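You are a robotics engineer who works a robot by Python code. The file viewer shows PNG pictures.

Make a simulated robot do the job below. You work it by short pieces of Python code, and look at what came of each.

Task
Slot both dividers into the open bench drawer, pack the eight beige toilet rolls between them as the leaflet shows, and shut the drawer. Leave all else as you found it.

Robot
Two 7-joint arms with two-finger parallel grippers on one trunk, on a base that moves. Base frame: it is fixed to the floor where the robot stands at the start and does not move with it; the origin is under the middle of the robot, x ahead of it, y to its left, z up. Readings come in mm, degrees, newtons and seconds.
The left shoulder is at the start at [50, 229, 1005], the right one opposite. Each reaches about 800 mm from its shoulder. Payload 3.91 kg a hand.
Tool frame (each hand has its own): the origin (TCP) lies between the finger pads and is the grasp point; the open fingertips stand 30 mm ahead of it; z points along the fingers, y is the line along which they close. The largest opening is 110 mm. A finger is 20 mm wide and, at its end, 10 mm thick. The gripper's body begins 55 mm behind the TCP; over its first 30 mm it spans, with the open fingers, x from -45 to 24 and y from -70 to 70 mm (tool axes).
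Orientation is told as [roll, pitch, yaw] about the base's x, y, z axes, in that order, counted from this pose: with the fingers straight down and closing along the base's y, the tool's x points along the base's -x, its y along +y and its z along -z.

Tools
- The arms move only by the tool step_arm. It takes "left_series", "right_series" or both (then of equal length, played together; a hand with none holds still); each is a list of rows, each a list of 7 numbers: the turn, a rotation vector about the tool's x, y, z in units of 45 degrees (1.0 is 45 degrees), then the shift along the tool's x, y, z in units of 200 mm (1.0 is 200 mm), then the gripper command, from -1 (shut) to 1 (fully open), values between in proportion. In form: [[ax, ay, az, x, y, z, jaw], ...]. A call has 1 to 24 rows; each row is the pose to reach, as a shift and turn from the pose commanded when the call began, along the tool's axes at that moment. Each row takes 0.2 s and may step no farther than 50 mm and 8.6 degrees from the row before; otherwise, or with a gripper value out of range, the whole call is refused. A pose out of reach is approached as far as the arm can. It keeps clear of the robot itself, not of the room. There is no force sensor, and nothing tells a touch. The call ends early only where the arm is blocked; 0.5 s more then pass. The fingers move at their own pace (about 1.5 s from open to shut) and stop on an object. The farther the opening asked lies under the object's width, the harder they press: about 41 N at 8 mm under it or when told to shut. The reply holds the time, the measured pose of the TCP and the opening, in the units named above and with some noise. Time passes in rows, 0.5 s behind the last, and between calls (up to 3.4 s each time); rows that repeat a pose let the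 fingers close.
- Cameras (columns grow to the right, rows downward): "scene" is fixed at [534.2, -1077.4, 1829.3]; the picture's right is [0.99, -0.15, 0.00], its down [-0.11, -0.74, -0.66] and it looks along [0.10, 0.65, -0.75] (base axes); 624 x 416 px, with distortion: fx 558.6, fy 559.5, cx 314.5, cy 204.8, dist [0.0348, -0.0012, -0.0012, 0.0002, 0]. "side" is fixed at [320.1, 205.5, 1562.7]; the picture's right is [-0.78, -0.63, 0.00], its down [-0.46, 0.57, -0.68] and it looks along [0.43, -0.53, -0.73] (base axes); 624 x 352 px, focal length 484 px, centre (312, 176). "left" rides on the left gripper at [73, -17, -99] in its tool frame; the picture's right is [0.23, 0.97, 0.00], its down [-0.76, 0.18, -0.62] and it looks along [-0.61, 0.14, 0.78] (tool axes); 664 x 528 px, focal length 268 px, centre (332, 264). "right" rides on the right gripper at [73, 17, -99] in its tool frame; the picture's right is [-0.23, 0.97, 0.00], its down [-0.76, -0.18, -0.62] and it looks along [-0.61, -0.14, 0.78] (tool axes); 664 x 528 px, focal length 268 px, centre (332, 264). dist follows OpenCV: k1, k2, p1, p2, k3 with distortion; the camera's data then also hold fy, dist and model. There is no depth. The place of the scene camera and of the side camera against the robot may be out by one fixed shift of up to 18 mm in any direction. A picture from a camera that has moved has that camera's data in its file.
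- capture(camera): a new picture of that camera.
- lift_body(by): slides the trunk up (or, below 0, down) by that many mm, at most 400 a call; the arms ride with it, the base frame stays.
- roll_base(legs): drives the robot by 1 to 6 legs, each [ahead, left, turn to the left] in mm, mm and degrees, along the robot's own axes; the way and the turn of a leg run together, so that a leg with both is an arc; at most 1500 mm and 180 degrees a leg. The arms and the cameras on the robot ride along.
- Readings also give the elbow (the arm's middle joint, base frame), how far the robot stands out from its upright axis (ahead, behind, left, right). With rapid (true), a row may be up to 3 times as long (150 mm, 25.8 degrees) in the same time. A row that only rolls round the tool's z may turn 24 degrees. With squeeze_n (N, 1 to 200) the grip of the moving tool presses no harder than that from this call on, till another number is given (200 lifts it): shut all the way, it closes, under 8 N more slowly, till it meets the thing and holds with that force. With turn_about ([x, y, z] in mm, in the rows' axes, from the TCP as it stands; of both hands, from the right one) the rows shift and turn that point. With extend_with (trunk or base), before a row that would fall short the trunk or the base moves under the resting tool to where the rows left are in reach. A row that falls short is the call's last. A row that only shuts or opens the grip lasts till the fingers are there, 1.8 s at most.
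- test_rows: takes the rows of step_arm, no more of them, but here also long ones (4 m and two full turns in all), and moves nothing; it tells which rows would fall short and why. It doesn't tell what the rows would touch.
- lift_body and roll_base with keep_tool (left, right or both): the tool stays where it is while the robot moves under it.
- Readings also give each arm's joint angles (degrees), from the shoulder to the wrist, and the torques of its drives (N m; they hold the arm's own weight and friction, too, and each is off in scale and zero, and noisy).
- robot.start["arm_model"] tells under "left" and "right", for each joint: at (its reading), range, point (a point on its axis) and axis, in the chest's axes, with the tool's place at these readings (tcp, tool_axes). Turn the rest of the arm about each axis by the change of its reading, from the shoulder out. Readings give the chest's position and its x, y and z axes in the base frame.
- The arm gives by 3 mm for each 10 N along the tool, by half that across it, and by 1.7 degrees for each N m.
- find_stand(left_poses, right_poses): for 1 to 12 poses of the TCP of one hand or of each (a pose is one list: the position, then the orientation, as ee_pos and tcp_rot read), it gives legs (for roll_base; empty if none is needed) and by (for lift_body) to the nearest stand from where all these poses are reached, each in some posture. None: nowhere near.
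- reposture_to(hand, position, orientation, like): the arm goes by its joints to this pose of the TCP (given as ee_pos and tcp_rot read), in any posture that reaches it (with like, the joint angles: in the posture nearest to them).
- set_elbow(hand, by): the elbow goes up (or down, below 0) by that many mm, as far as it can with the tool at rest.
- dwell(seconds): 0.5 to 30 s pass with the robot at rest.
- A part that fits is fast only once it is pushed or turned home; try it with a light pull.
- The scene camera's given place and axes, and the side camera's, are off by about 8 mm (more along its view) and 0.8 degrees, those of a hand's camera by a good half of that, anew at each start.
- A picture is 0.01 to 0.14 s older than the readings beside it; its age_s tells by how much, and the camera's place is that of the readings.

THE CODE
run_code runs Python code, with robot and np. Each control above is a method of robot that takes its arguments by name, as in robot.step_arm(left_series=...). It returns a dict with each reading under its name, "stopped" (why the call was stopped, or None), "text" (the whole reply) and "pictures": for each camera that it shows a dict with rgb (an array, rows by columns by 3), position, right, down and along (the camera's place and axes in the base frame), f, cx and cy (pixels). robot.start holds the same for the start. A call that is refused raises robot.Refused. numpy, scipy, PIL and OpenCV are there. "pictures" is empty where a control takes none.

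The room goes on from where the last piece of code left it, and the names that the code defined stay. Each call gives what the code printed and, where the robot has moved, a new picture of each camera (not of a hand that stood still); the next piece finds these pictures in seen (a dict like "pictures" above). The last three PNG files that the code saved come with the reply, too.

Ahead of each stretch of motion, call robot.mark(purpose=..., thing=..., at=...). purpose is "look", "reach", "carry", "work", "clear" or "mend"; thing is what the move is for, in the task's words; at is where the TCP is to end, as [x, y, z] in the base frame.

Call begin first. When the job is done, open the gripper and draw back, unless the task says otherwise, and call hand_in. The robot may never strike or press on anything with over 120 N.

Request:
begin()

```text
The code runs in /workdir/runs/start0.
time_s: 0.0
left_ee_pos: [349.1, -42.3, 829.5]
left_tcp_rot: [0.0, 0.0, -0.1]
left_grip_width: 110.0
left_joint angles: [68.3, 3.9, -66.8, 104.5, 72.6, -115.2, 92.2]
left_joint torques: [11.68, -1.99, 5.62, 2.14, 0.05, -0.12, -0.09]
left_elbow: [343.9, 233.5, 896.3]
right_ee_pos: [275.2, -411.2, 884.2]
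right_tcp_rot: [0.0, 0.0, 0.1]
right_grip_width: 110.0
right_joint angles: [-27.9, 75.7, 51.0, 129.5, 94.3, -115.2, 31.1]
right_joint torques: [3.26, 6.89, 5.97, -0.43, 0.0, 0.0, -0.03]
right_elbow: [31.3, -531.0, 944.8]
trunk travel left (down, up): [-225.0, 278.0]
robot x, y, heading: [-0.6, 2.0, 0.1]
stands out: [409.0, 295.0, 295.0, 599.0]
chest position: [-0.4, 0.3, 1005.5]
chest axes: [[1.0, 0.0, 0.0], [0.0, 1.0, 0.0], [0.0, 0.0, 1.0]]
at 0 s; pictures: scene, right, left, side
```

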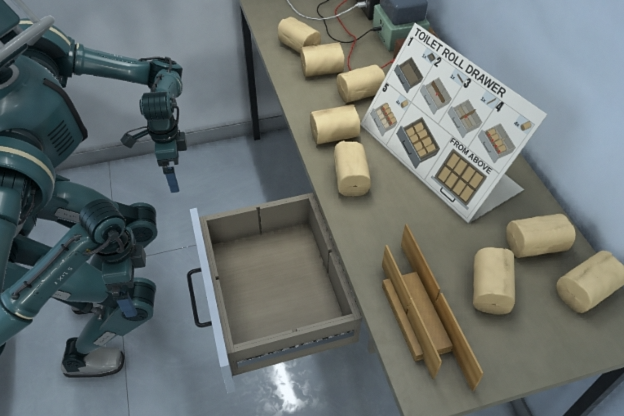

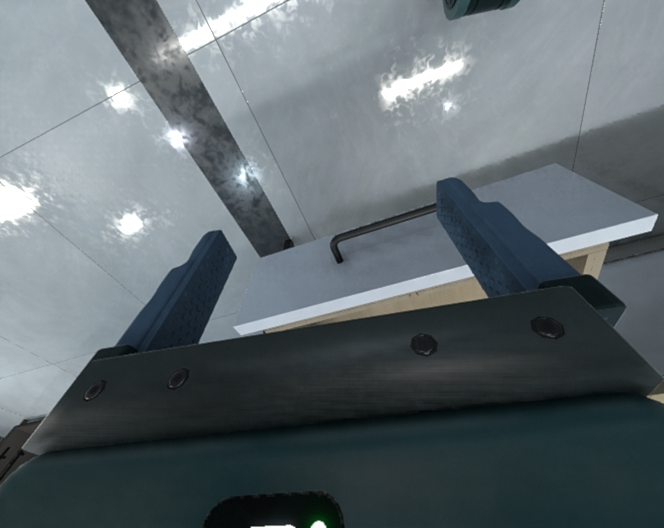

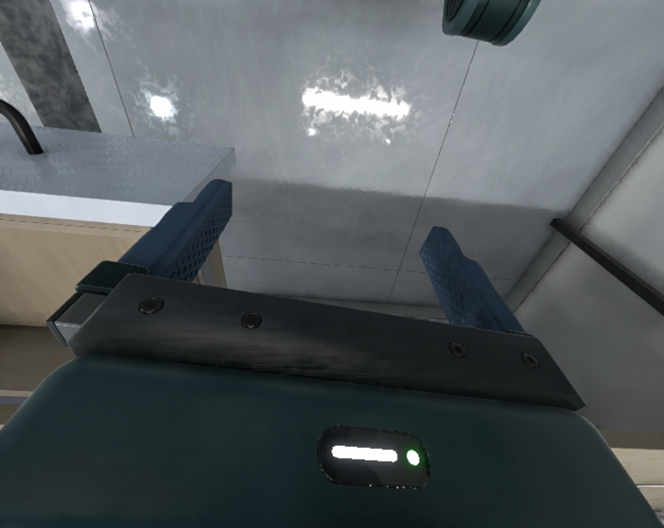

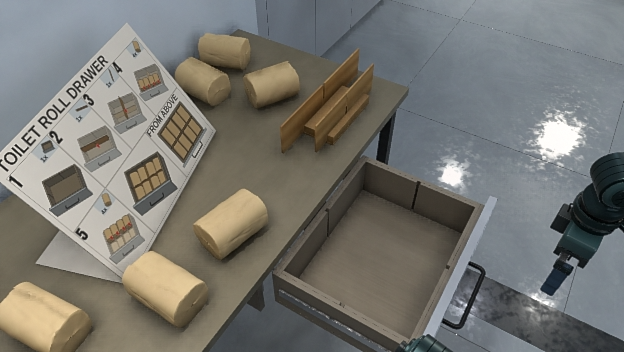

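```python
from PIL import Image
import cv2, json
S=robot.start
print(S.keys())
for k,v in S['pictures'].items():
    print(k,{a:(b if a!='rgb' else b.shape) for a,b in v.items()})
print(S['arm_model'])
def crop(img,box,s,name):
    im=Image.fromarray(img).crop(box); im=im.resize((int(im.width*s),int(im.height*s)),Image.LANCZOS); im.save(name); return im
crop(S['pictures']['scene']['rgb'],(350,10,560,230),5,'a.png')
crop(S['pictures']['side']['rgb'],(0,10,230,290),4.5,'b.png')
```

```text
dict_keys(['stopped', 'text', 'time_s', 'left_ee_pos', 'left_tcp_rot', 'left_grip_width', 'left_joint angles', 'left_joint torques', 'left_elbow', 'right_ee_pos', 'right_tcp_rot', 'right_grip_width', 'right_joint angles', 'right_joint torques', 'right_elbow', 'trunk travel left (down, up)', 'robot x, y, heading', 'stands out', 'chest position', 'chest axes', 'pictures', 'arm_model'])
scene {'position': array([  534.2, -1077.4,  1829.3]), 'right': array([ 0.9893, -0.1457,  0.    ]), 'down': array([-0.1097, -0.7446, -0.6584]), 'along': array([ 0.096 ,  0.6514, -0.7526]), 'f': 558.6, 'cx': 314.5, 'cy': 204.8, 'fy': 559.5, 'dist': array([ 0.0348, -0.0012, -0.0012,  0.0002,  0.    ]), 'model': 'radial', 'age_s': 0.077, 'rgb': (416, 624, 3)}
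right {'position': array([ 201.8, -392.8,  983.4]), 'right': array([0.2265, 0.974 , 0.    ]), 'down': array([ 0.7632, -0.1775,  0.6213]), 'along': array([ 0.6052, -0.1407, -0.7835]), 'f': 267.5, 'cx': 332.0, 'cy': 264.0, 'age_s': 0.094, 'rgb': (528, 664, 3)}
left {'position': array([275.8, -60.4, 927. ]), 'right': array([-0.2279,  0.9737,  0.    ]), 'down': array([0.7613, 0.1782, 0.6234]), 'along': array([ 0.6071,  0.1421, -0.7819]), 'f': 267.5, 'cx': 332.0, 'cy': 264.0, 'age_s': 0.09, 'rgb': (528, 664, 3)}
side {'position': array([ 320.1,  205.5, 1562.7]), 'right': array([-0.7794, -0.6266,  0.    ]), 'down': array([-0.4571,  0.5685, -0.684 ]), 'along': array([ 0.4286, -0.5331, -0.7295]), 'f': 483.6, 'cx': 312.0, 'cy': 176.0, 'age_s': 0.064, 'rgb': (352, 624, 3)}
{'left': {'at': [68.28, 3.88, -66.76, 104.53, 72.57, -115.17, 92.24], 'range': [[-66.0, 170.0], [-23.0, 147.0], [-147.0, 147.0], [2.0, 144.0], [-164.0, 164.0], [-115.0, 115.0], [-172.0, 172.0]], 'point': [[50.0, 164.6, 0.0], [50.0, 229.0, 0.0], [136.2, 235.3, -34.3], [341.4, 231.7, -107.6], [357.0, 141.6, -72.2], [349.8, -42.9, 14.6], [349.8, -42.9, -40.4]], 'axis': [[0.0, -1.0, 0.0], [0.37, 0.0, 0.929], [-0.9269, -0.0677, 0.3692], [-0.3152, -0.3937, -0.8635], [0.0352, 0.9044, -0.4252], [-0.9992, 0.0389, 0.0], [0.0, -0.0001, 1.0]], 'slides': [False, False, False, False, False, False, False], 'tcp': [349.8, -42.9, -175.4], 'tool_axes': [[-1.0, -0.0002, 0.0], [-0.0002, 1.0, 0.0001], [0.0, 0.0001, -1.0]]}, 'right': {'at': [-27.88, 75.74, 51.01, 129.48, 94.33, -115.17, 31.1], 'range': [[-66.0, 170.0], [-23.0, 147.0], [-147.0, 147.0], [2.0, 144.0], [-164.0, 164.0], [-115.0, 115.0], [-172.0, 172.0]], 'point': [[50.0, -164.6, 0.0], [50.0, -229.0, 0.0], [39.3, -319.1, -20.2], [32.5, -533.3, -60.1], [116.6, -505.7, -17.9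], [274.6, -410.1, 68.9], [274.6, -410.1, 13.9]], 'axis': [[0.0, -1.0, 0.0], [-0.8839, 0.0, 0.4676], [-0.1152, -0.9692, -0.2177], [-0.4018, -0.155, 0.9025], [0.7744, 0.4684, 0.4252], [0.5176, -0.8556, -0.0001], [-0.0001, 0.0001, -1.0]], 'slides': [False, False, False, False, False, False, False], 'tcp': [274.6, -410.1, -121.1], 'tool_axes': [[-1.0, -0.0012, 0.0001], [-0.0012, 1.0, 0.0001], [-0.0001, 0.0001, -1.0]]}}
at 0 s; pictures: a.png, b.png
```

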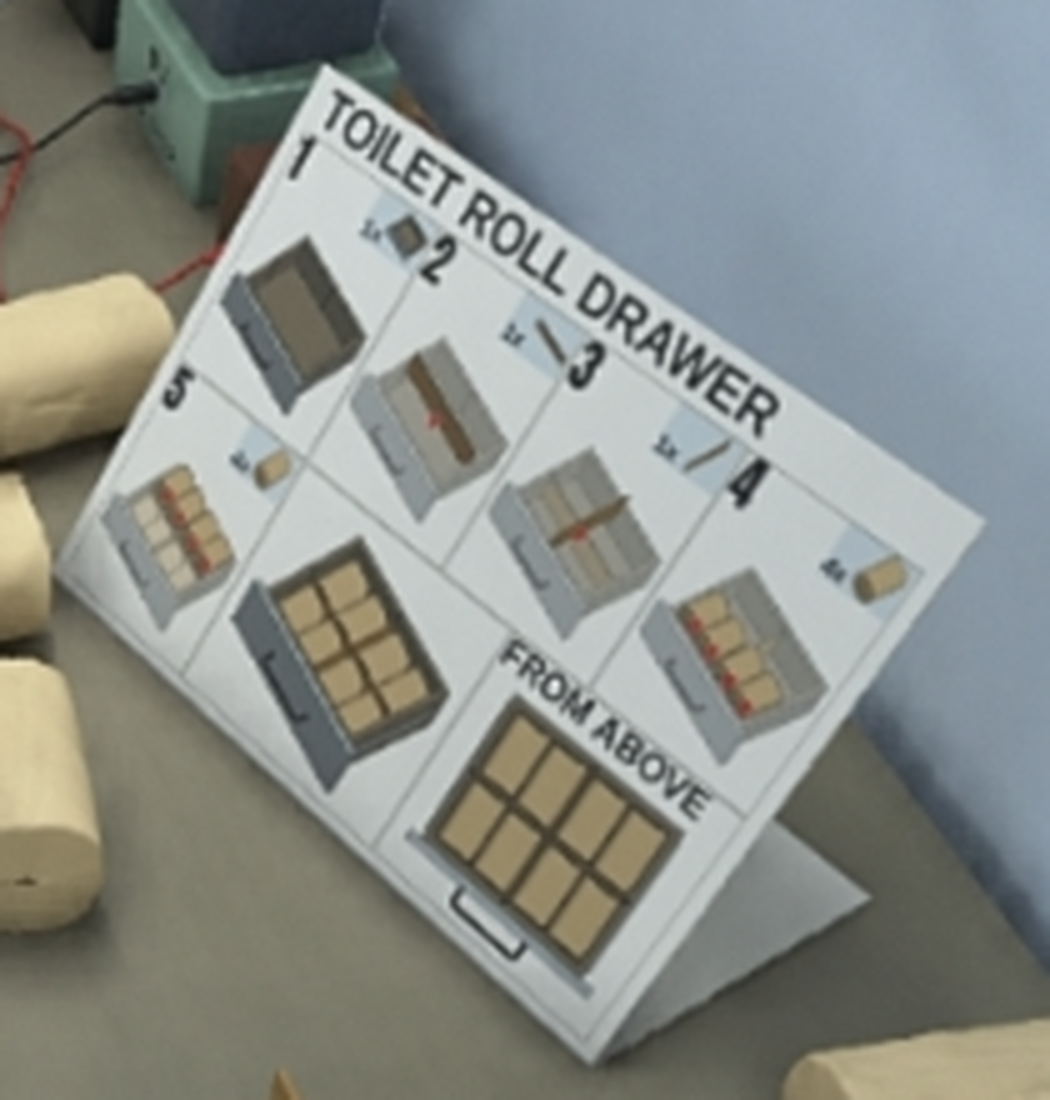

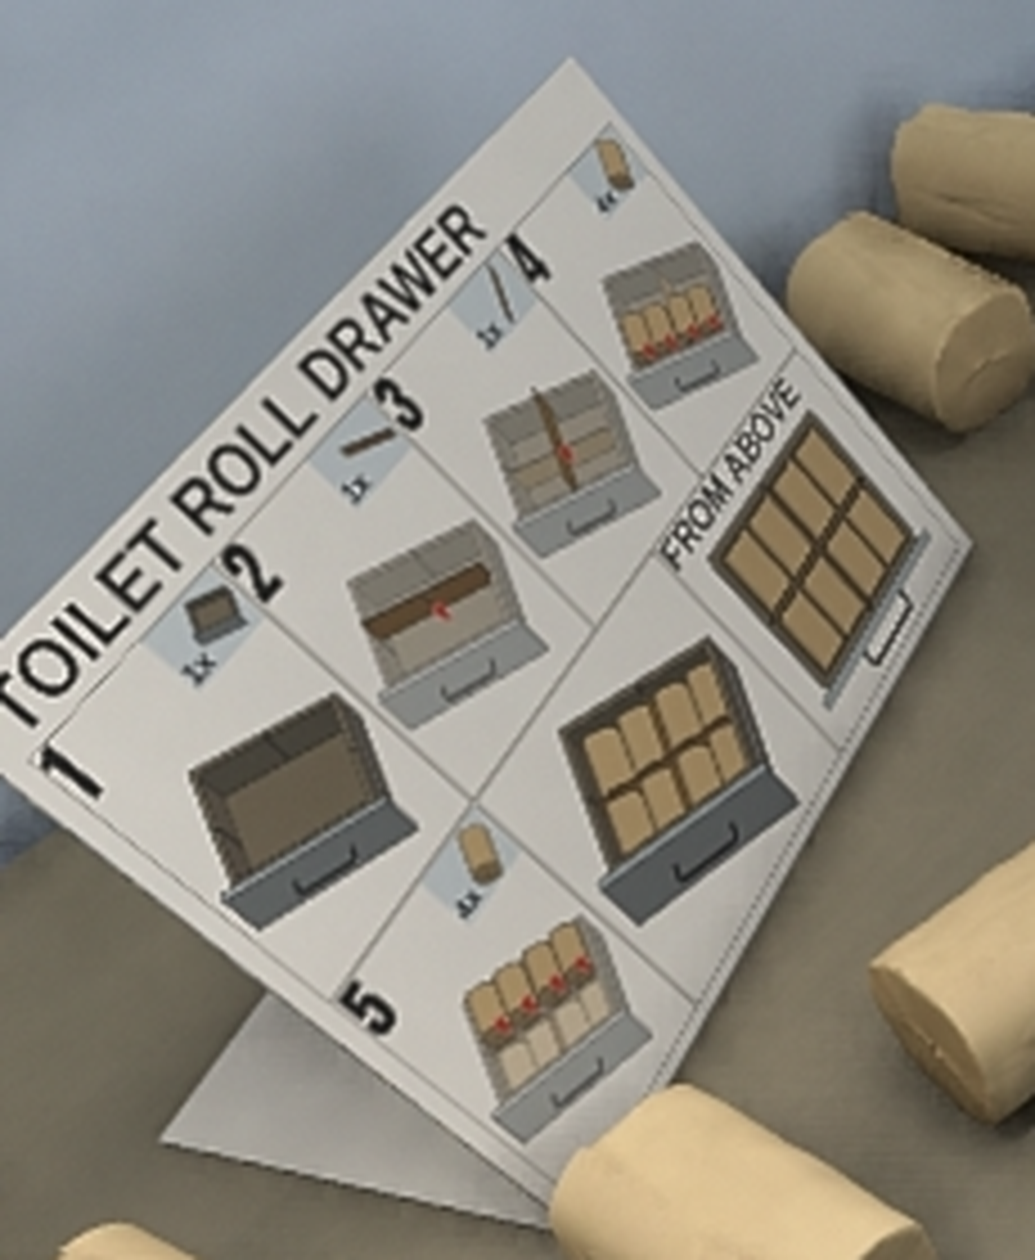

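```python
def avg(cam,n=8):
    ims=[]
    for i in range(n):
        r=robot.capture(camera=cam); p=r['pictures'][cam]; ims.append(p['rgb'].astype(float))
    p=dict(p); p['rgb']=np.clip(np.mean(ims,0),0,255).astype(np.uint8); return p
sc0=avg('scene'); sd0=avg('side')
def zoom(img,box,s,name,grid=10,gain=1.0):
    from PIL import ImageDraw
    x0,y0,x1,y1=box
    a=np.clip(img.astype(float)*gain,0,255).astype(np.uint8)
    im=Image.fromarray(a).crop(box).resize((int((x1-x0)*s),int((y1-y0)*s)),Image.BICUBIC)
    d=ImageDraw.Draw(im)
    if grid:
        for x in range((x0//grid+1)*grid,x1,grid):
            X=(x-x0+0.5)*s; d.line([(X,0),(X,8)],fill=(255,255,0)); 
            if x%(2*grid)==0: d.text((X+2,8),str(x),fill=(255,255,0))
        for y in range((y0//grid+1)*grid,y1,grid):
            Y=(y-y0+0.5)*s; d.line([(0,Y),(8,Y)],fill=(255,255,0)); 
            if y%(2*grid)==0: d.text((10,Y-5),str(y),fill=(255,255,0))
    im.save(name); return im
zoom(sc0['rgb'],(180,180,380,400),5,'a.png',gain=1.3)
zoom(sc0['rgb'],(370,215,500,400),6,'b.png',gain=1.3)
zoom(sd0['rgb'],(265,35,395,165),8,'c.png',gain=1.3)
```

```text
at 0 s; pictures: a.png, b.png, c.png
```

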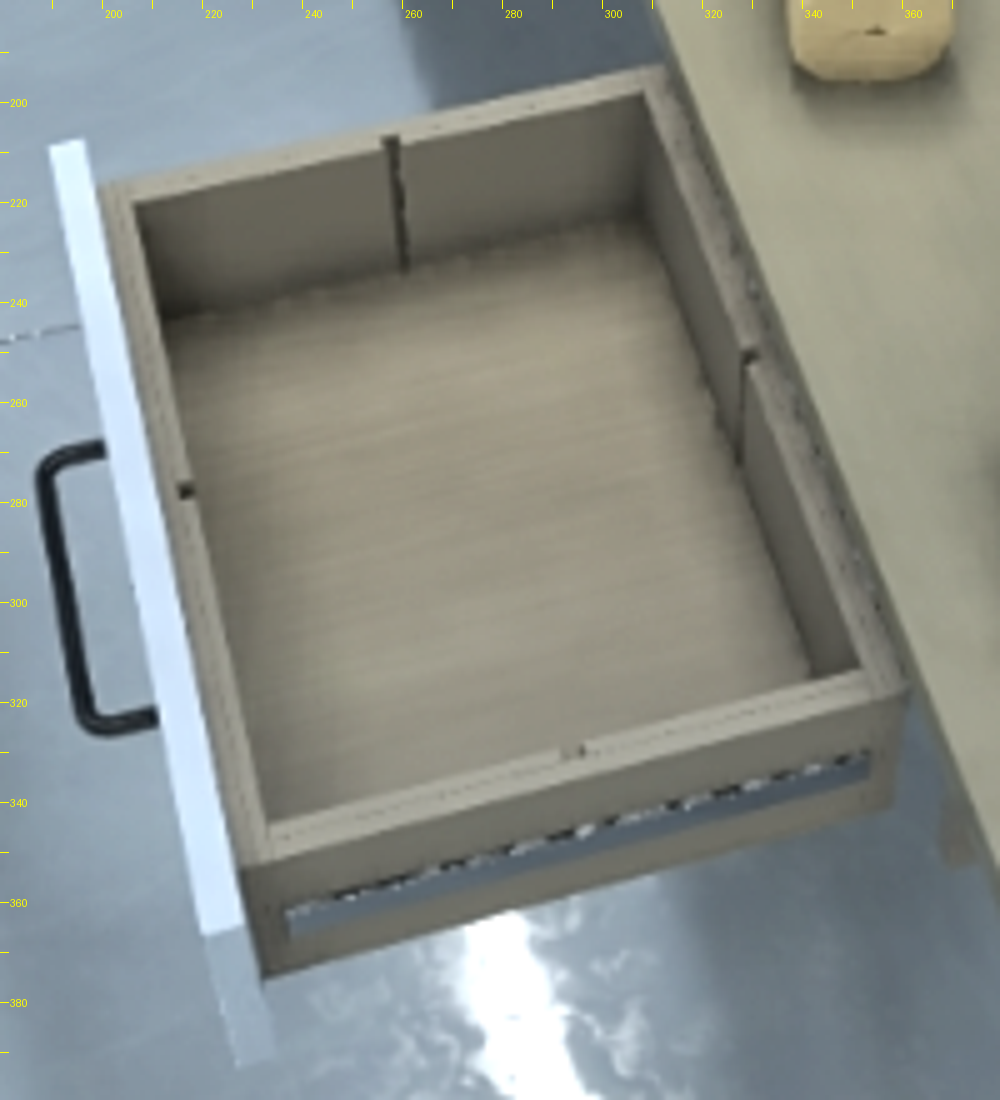

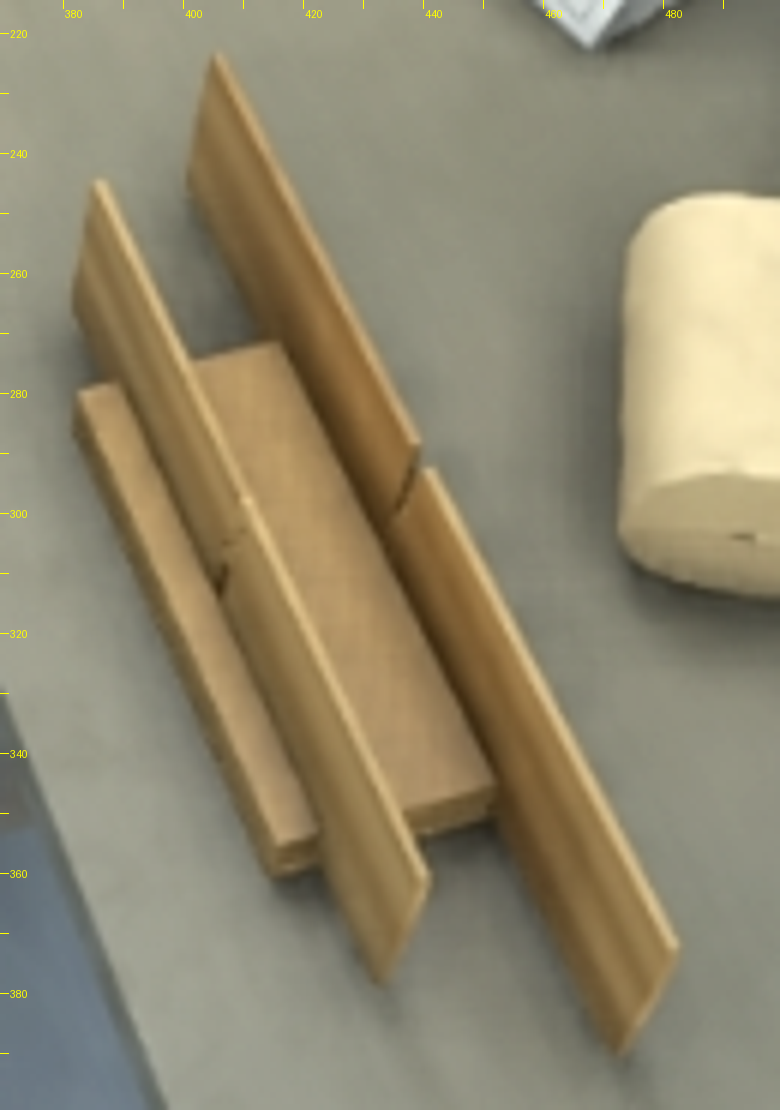

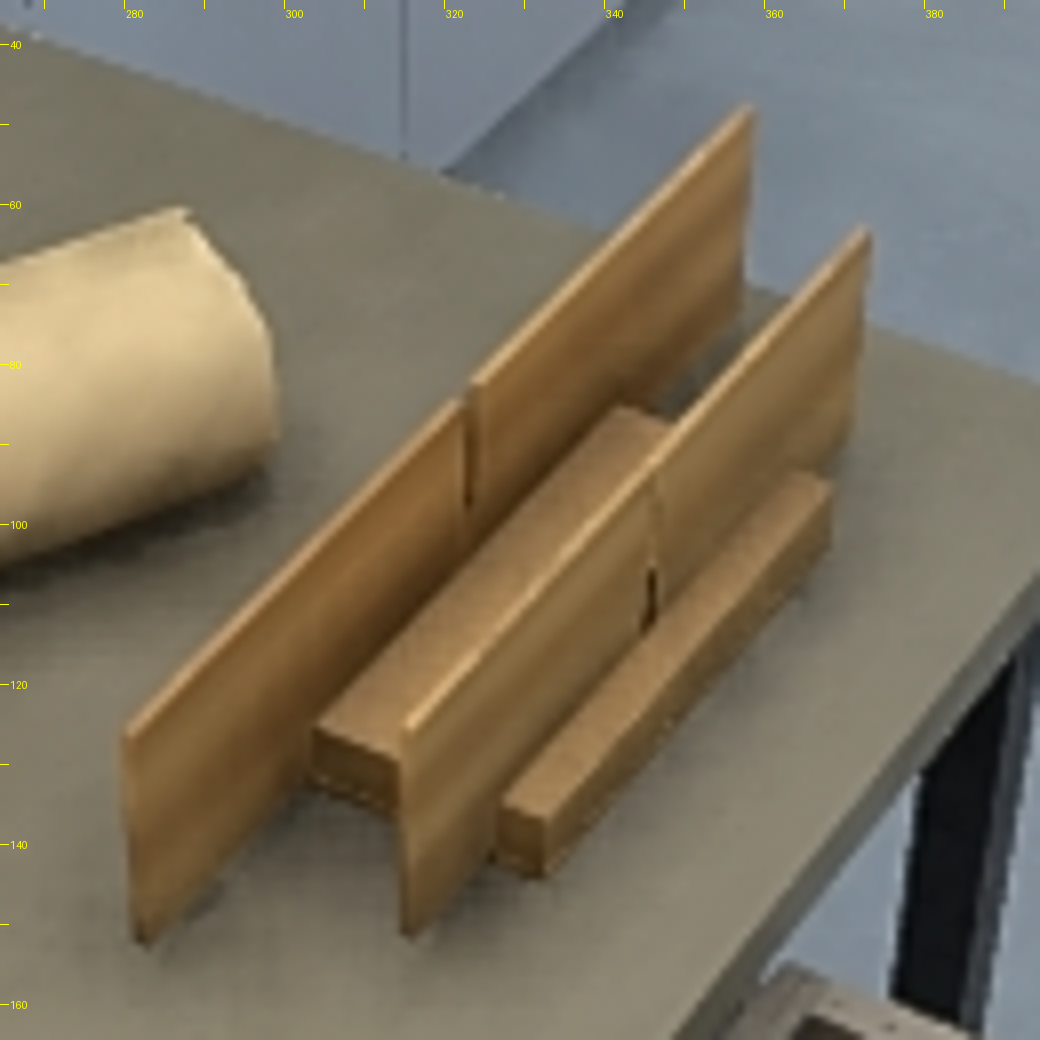

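```python
zoom(sd0['rgb'],(260,145,400,352),6,'a.png',gain=1.5)
zoom(sd0['rgb'],(370,165,510,352),6,'b.png',gain=1.5)
```

```text
at 0 s; pictures: a.png, b.png
```

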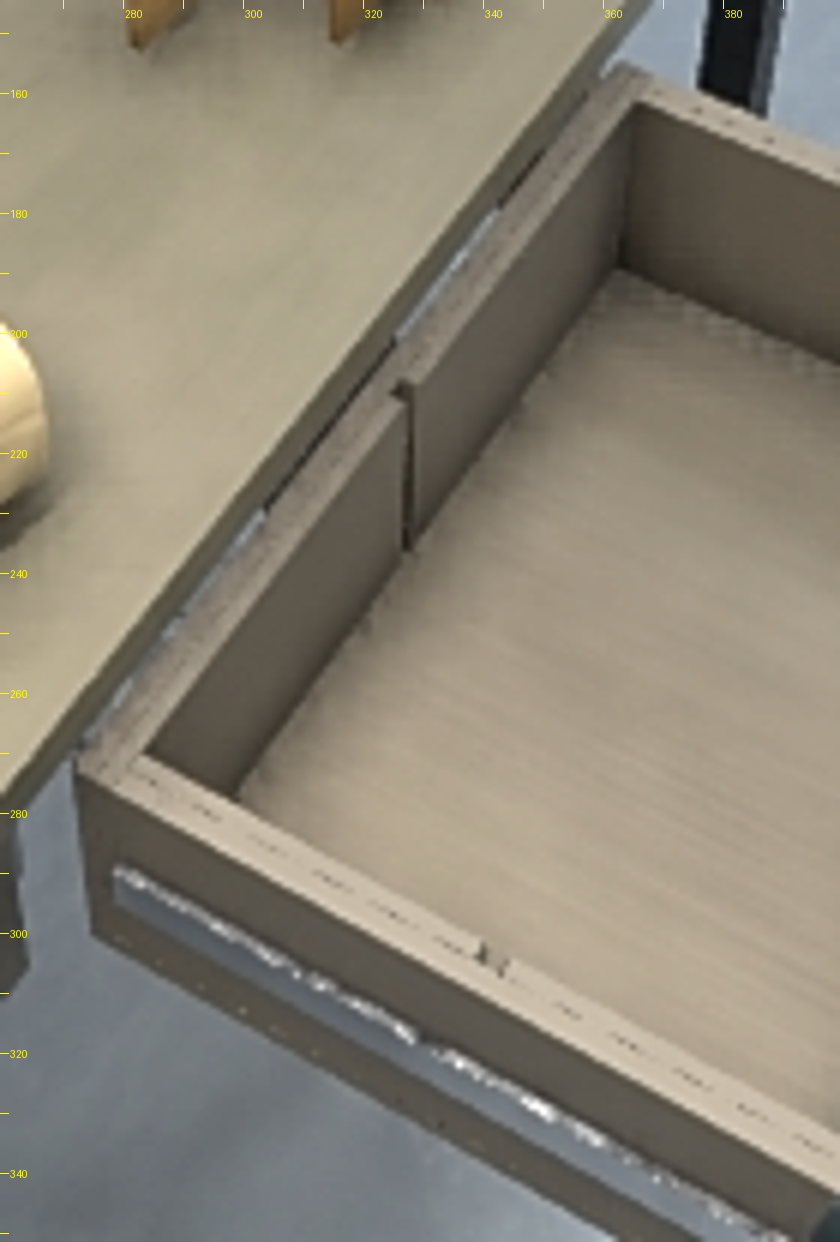

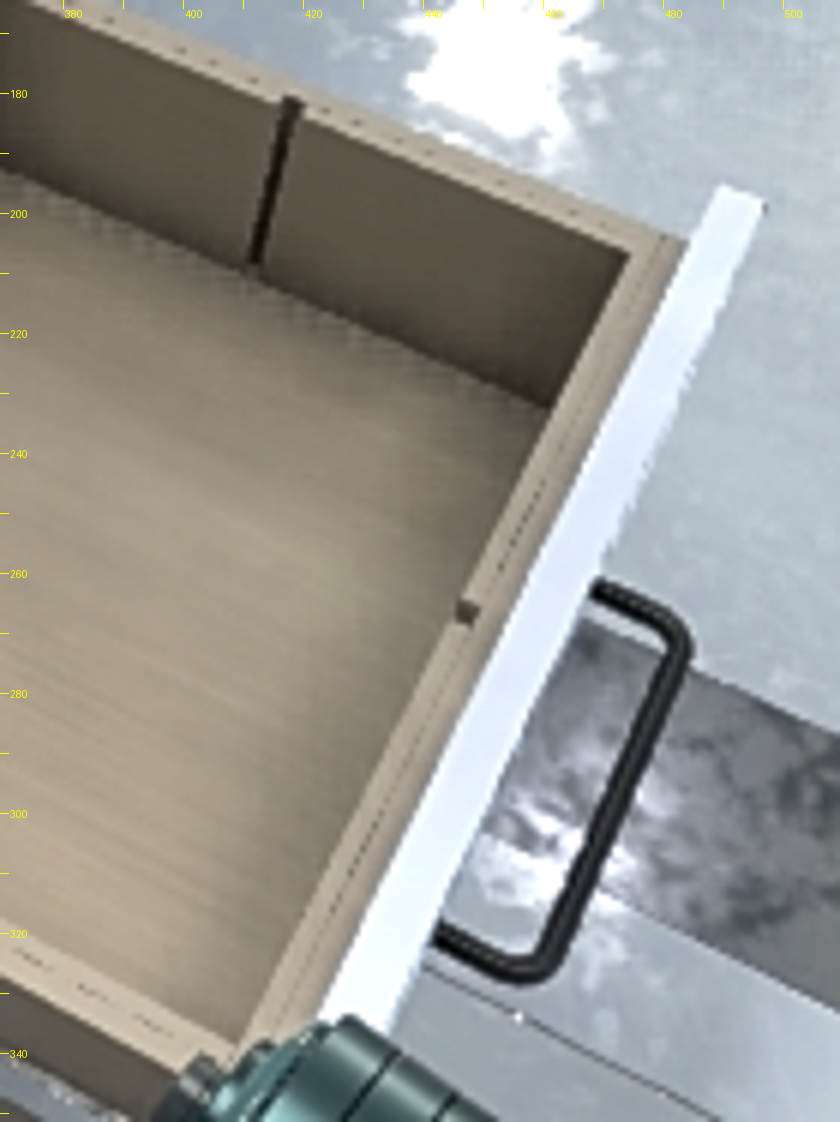

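```python
from scipy.spatial.transform import Rotation as Rot
from scipy.optimize import least_squares
np.set_printoptions(precision=1,suppress=True,linewidth=150)
def camR(c): return np.array([c['right'],c['down'],c['along']])
def proj(c,P):
    P=np.atleast_2d(P).astype(float); q=(P-c['position'])@camR(c).T
    x=q[:,0]/q[:,2]; y=q[:,1]/q[:,2]
    if 'dist' in c:
        k1,k2,p1,p2,k3=c['dist']; r2=x*x+y*y; k=1+k1*r2+k2*r2**2+k3*r2**3
        x,y=x*k+2*p1*x*y+p2*(r2+2*x*x), y*k+p1*(r2+2*y*y)+2*p2*x*y
    return np.c_[c['cx']+c['f']*x, c['cy']+c.get('fy',c['f'])*y]
def ray(c,uv):
    x=(uv[0]-c['cx'])/c['f']; y=(uv[1]-c['cy'])/c.get('fy',c['f'])
    if 'dist' in c:
        x,y=cv2.undistortPoints(np.array([[[x,y]]],float),np.eye(3),np.array(c['dist']))[0,0]
    d=np.array([x,y,1])@camR(c); return d/np.linalg.norm(d)
def onz(c,uv,z):
    d=ray(c,uv); return c['position']+d*(z-c['position'][2])/d[2]
def tri(obs):
    A=np.zeros((3,3)); b=np.zeros(3)
    for c,uv in obs:
        d=ray(c,uv); M=np.eye(3)-np.outer(d,d); A+=M; b+=M@c['position']
    P=np.linalg.solve(A,b)
    return P,[np.linalg.norm(np.cross(P-c['position'],ray(c,uv))) for c,uv in obs]
Z=lambda x0,y0,s:(lambda X,Y:np.array([x0+X/s,y0+Y/s]))
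a=Z(180,180,5); b=Z(370,215,6); c=Z(265,35,8); d=Z(260,145,6); e=Z(370,165,6)
pts={'FL':(a(135,205),e(238,1043)),'BL':(a(643,91),d(143,752)),'BR':(a(862,670),d(636,100)),'FR':(a(268,826),e(630,254)),
'sL':(a(393,148),d(497,946)),'sB':(a(744,357),d(409,393)),'sF':(a(193,490),e(457,609)),'sR':(a(572,743),e(289,113)),
'pRo':(a(204,935),e(765,203)),'pRi':(a(241,926),e(722,184)),
'hL':(a(105,449),e(435,932)),'hR':(a(157,716),e(594,588)),
'sBbot':(a(740,467),d(408,550)),
'L+':(b(217,55),c(128,735)),'L-':(b(676,947),c(750,105)),'Ln':(b(423,457),c(468,392)),'S+':(b(100,181),c(408,725)),'S-':(b(428,877),c(865,230)),
'L+b':(b(188,188),c(140,947)),'S+b':(b(73,308),c(408,940)),
'rack+f':(b(79,392),c(545,817)),'rack-f':(b(275,845),c(832,486)),'rack+fb':(b(73,428),c(545,878))}
for k,(u,v) in pts.items():
    P,r=tri([(sc0,u),(sd0,v)]); print(k,P,np.array(r))
```

```text
FL [ 408.7 -178.9  777.2] [7.4 7.4]
BL [ 662. -144.  782.] [5.9 5.9]
BR [ 708.6 -482.1  776. ] [5.1 5.1]
FR [ 453.8 -517.1  773.3] [5.4 5.4]
sL [ 536.  -161.2  779.2] [7.5 7.5]
sB [ 686.3 -312.3  778.2] [6.3 6.3]
sF [ 430.1 -347.7  774.3] [6.7 6.7]
sR [ 581.3 -498.4  774.9] [4.7 4.7]
pRo [ 426.4 -563.7  778.9] [5. 5.]
pRi [ 441.6 -562.1  779.2] [5.4 5.4]
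hL [ 385.5 -278.4  717.2] [8.9 8.9]
hR [ 405.2 -425.8  716.1] [7.7 7.7]
sBbot [ 685.3 -312.7  687.6] [5.4 5.4]
L+ [ 845.  -350.2  895.8] [4.5 4.5]
L- [ 891.4 -697.1  896.1] [3.8 3.8]
Ln [ 868.5 -524.2  895.2] [4.2 4.2]
S+ [ 790.7 -399.4  895.6] [4.7 4.7]
S- [ 826.7 -665.3  894.2] [3.6 3.6]
L+b [ 844.5 -350.7  818.2] [5.7 5.7]
S+b [ 788.9 -398.8  818.8] [5.3 5.3]
rack+f [ 778.4 -446.3  836.9] [5.2 5.2]
rack-f [ 801.5 -621.6  835.4] [5. 5.]
rack+fb [ 778.  -446.6  814. ] [4.8 4.8]
at 0 s; pictures: none, as the robot has not moved
```

```python
zoom(sc0['rgb'],(265,5,400,205),6,'a.png',gain=1.1)
zoom(sc0['rgb'],(460,200,624,325),7,'b.png',gain=1.1)
zoom(sd0['rgb'],(0,175,280,352),4.5,'c.png',gain=1.1)
```

```text
at 0 s; pictures: a.png, b.png, c.png
```

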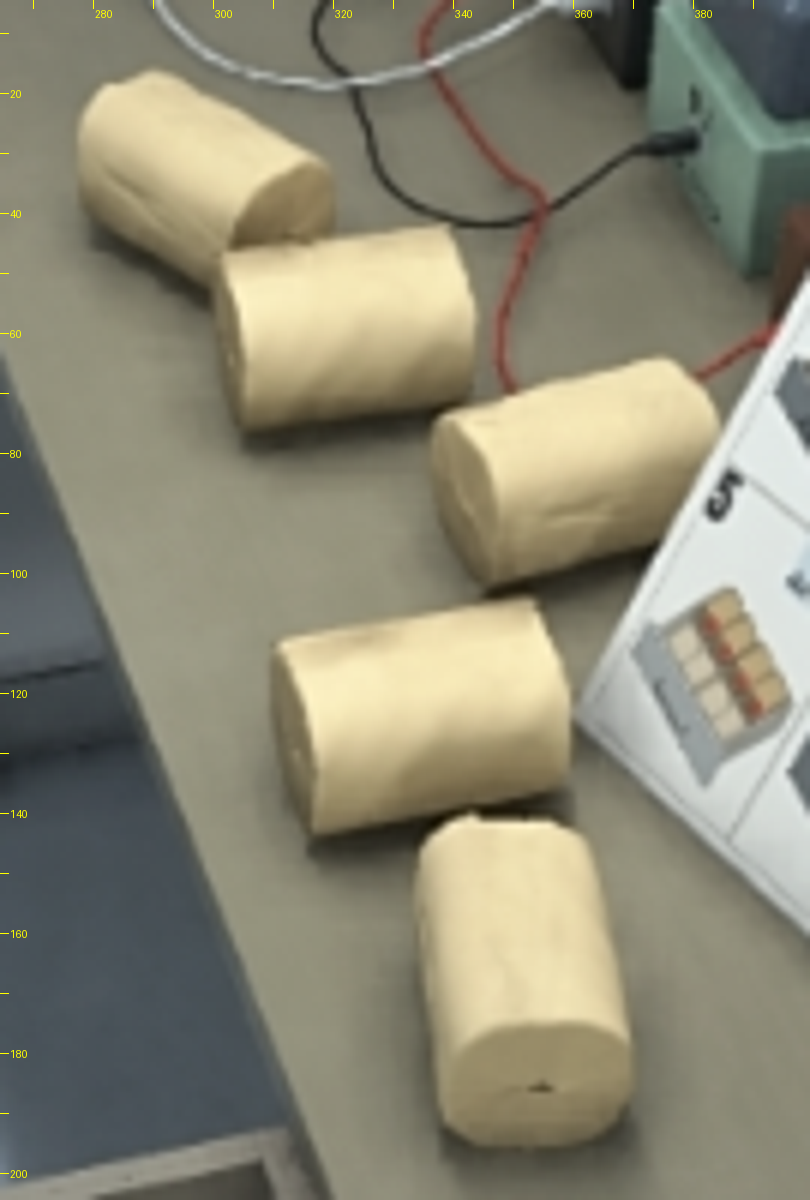

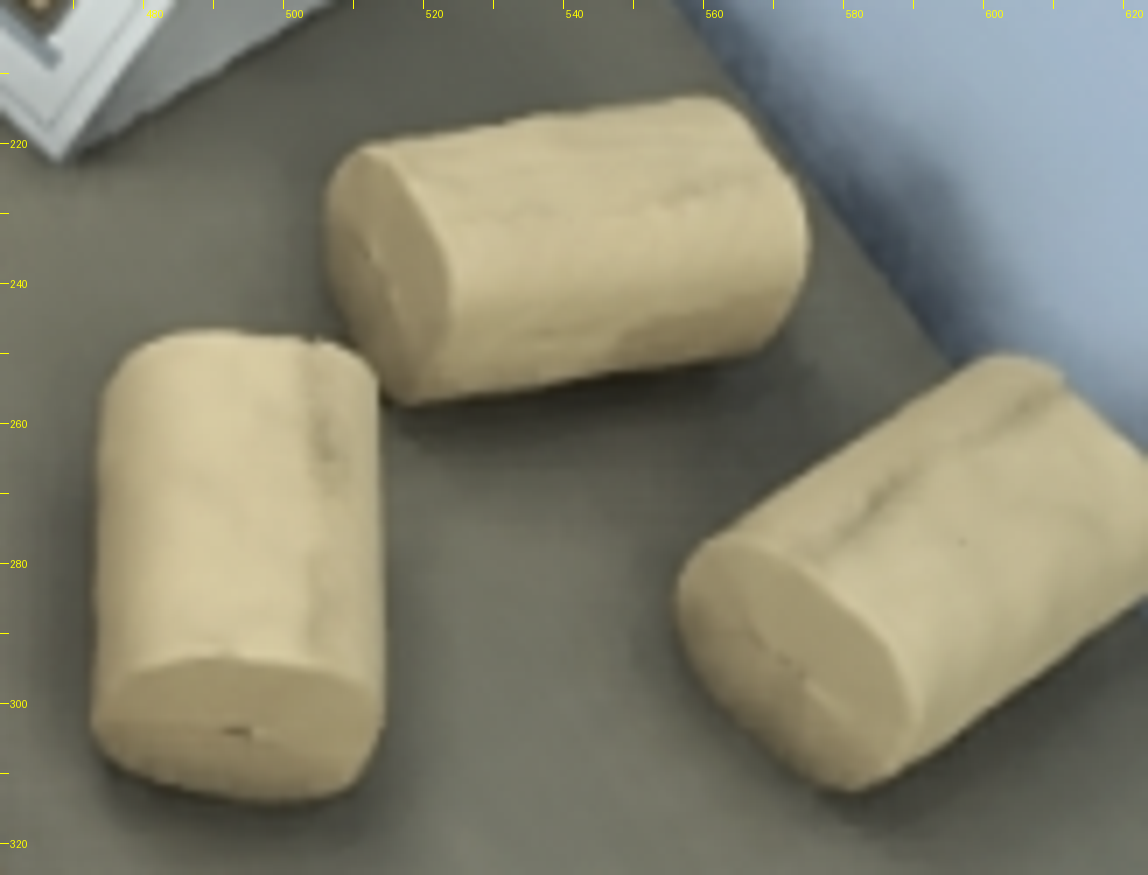

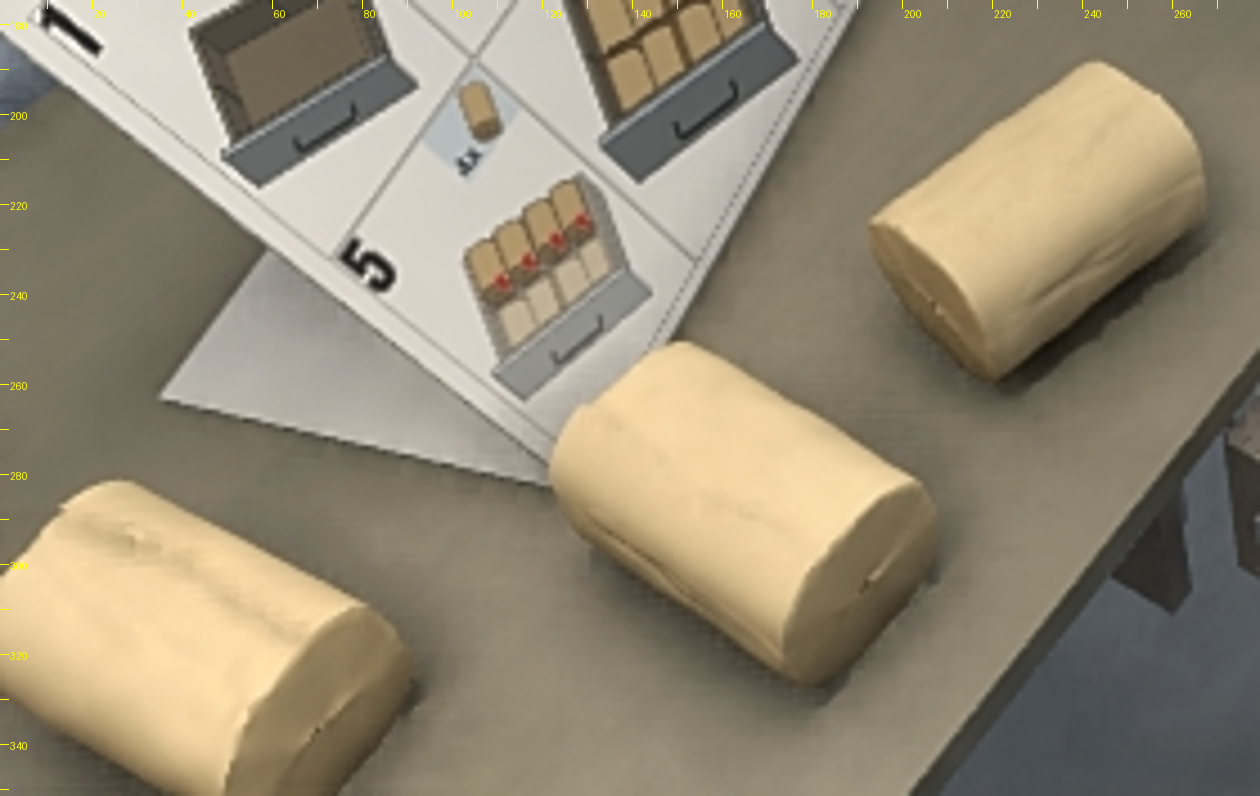

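```python
R0=np.diag([-1.,1,-1])
def rpy2R(rpy): return Rot.from_euler('xyz',rpy,degrees=True).as_matrix()@R0
def R2rpy(R): return Rot.from_matrix(R@R0.T).as_euler('xyz',degrees=True)
def pose(r,h): return np.array(r[h+'_ee_pos'],float), rpy2R(r[h+'_tcp_rot'])
def zoomp(c,box,s,name,P=None,gain=1.0,lines=None,uv=None):
    from PIL import ImageDraw
    im=zoom(c['rgb'],box,s,name,gain=gain,grid=10 if (box[2]-box[0])<300 else 20); d=ImageDraw.Draw(im)
    T=lambda q:((q[0]-box[0])*s,(q[1]-box[1])*s)
    if P is not None:
        for q in proj(c,P):
            X,Y=T(q); d.ellipse([X-2,Y-2,X+2,Y+2],outline=(255,0,0))
    if lines is not None:
        for L in lines:
            d.line([T(q) for q in proj(c,L)],fill=(255,0,0),width=1)
    im.save(name); return im
def tips(r,h):
    p,R=pose(r,h); w=r[h+'_grip_width']/2
    return np.array([p+R@np.array([x,sg*(w+t),30]) for sg in(1,-1) for x in(-10,10) for t in (0,10)])
T=np.r_[tips(S,'left'),tips(S,'right')]
zoomp(sc0,(130,110,210,210),10,'a.png',T,gain=1.6)
zoomp(sc0,(85,240,165,340),10,'b.png',T,gain=1.6)
zoomp(sd0,(525,200,624,310),10,'c.png',T,gain=1.6)
```

```text
at 0 s; pictures: a.png, b.png, c.png
```

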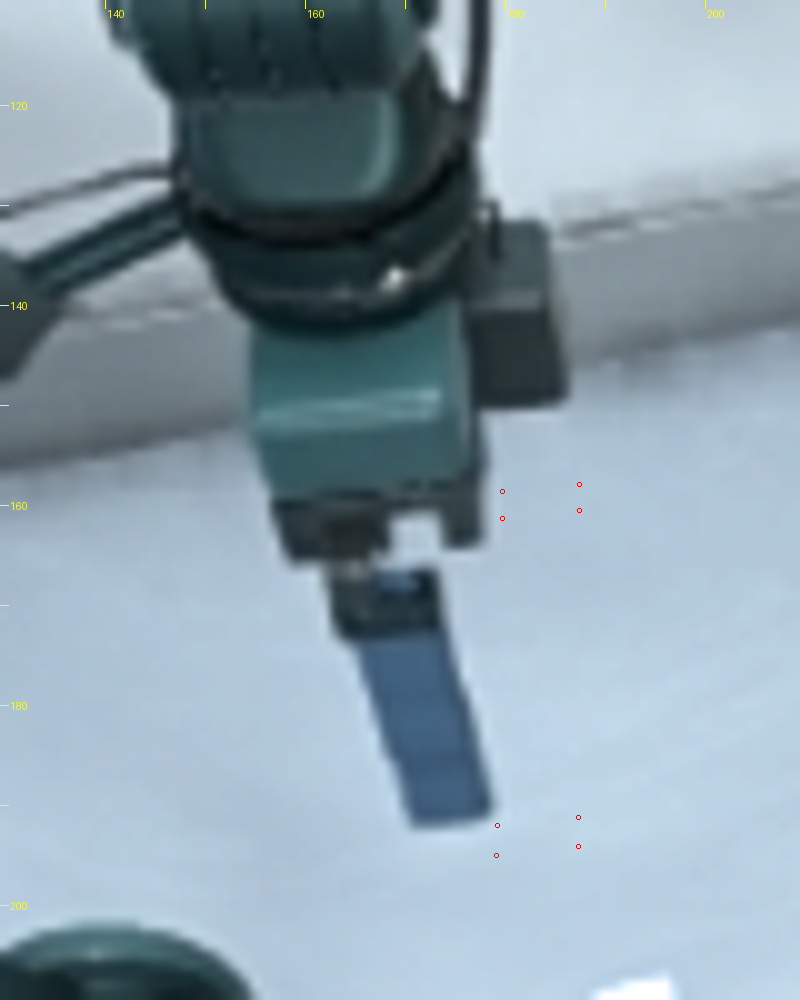

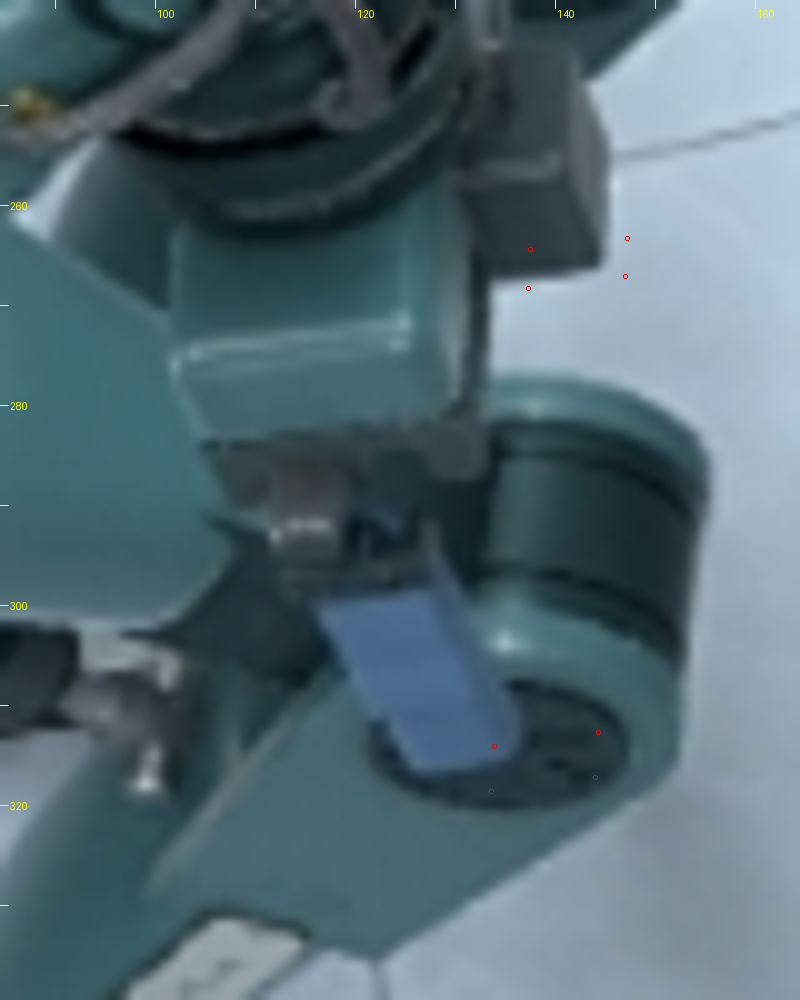

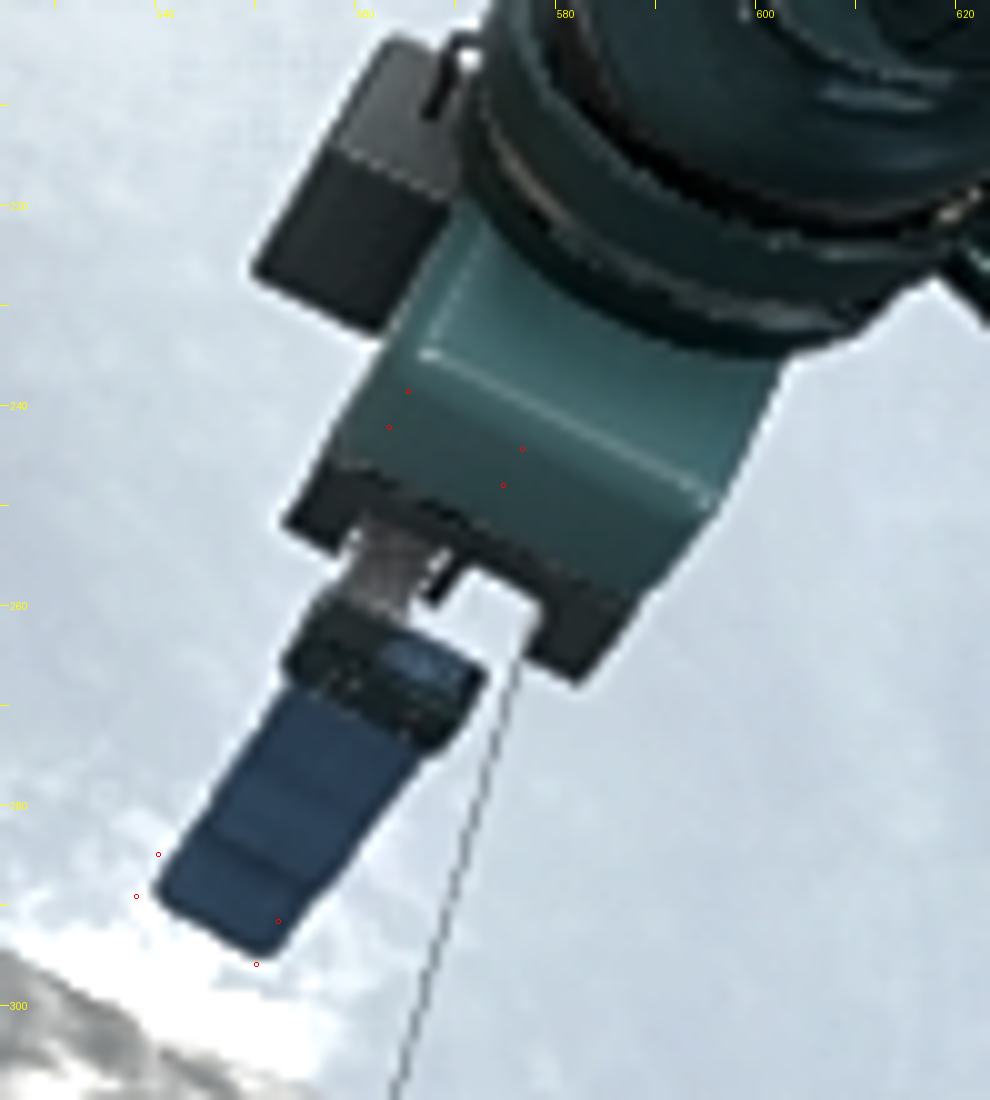

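```python
l0=avg('left',4); r0=avg('right',4)
zoom(r0['rgb'],(200,140,664,360),2.8,'a.png',grid=20,gain=1.3)
zoom(l0['rgb'],(0,80,300,380),4,'b.png',grid=20,gain=1.3)
zoom(l0['rgb'],(380,200,600,420),5,'c.png',grid=20,gain=1.6)
```

```text
at 0 s; pictures: a.png, b.png, c.png
```

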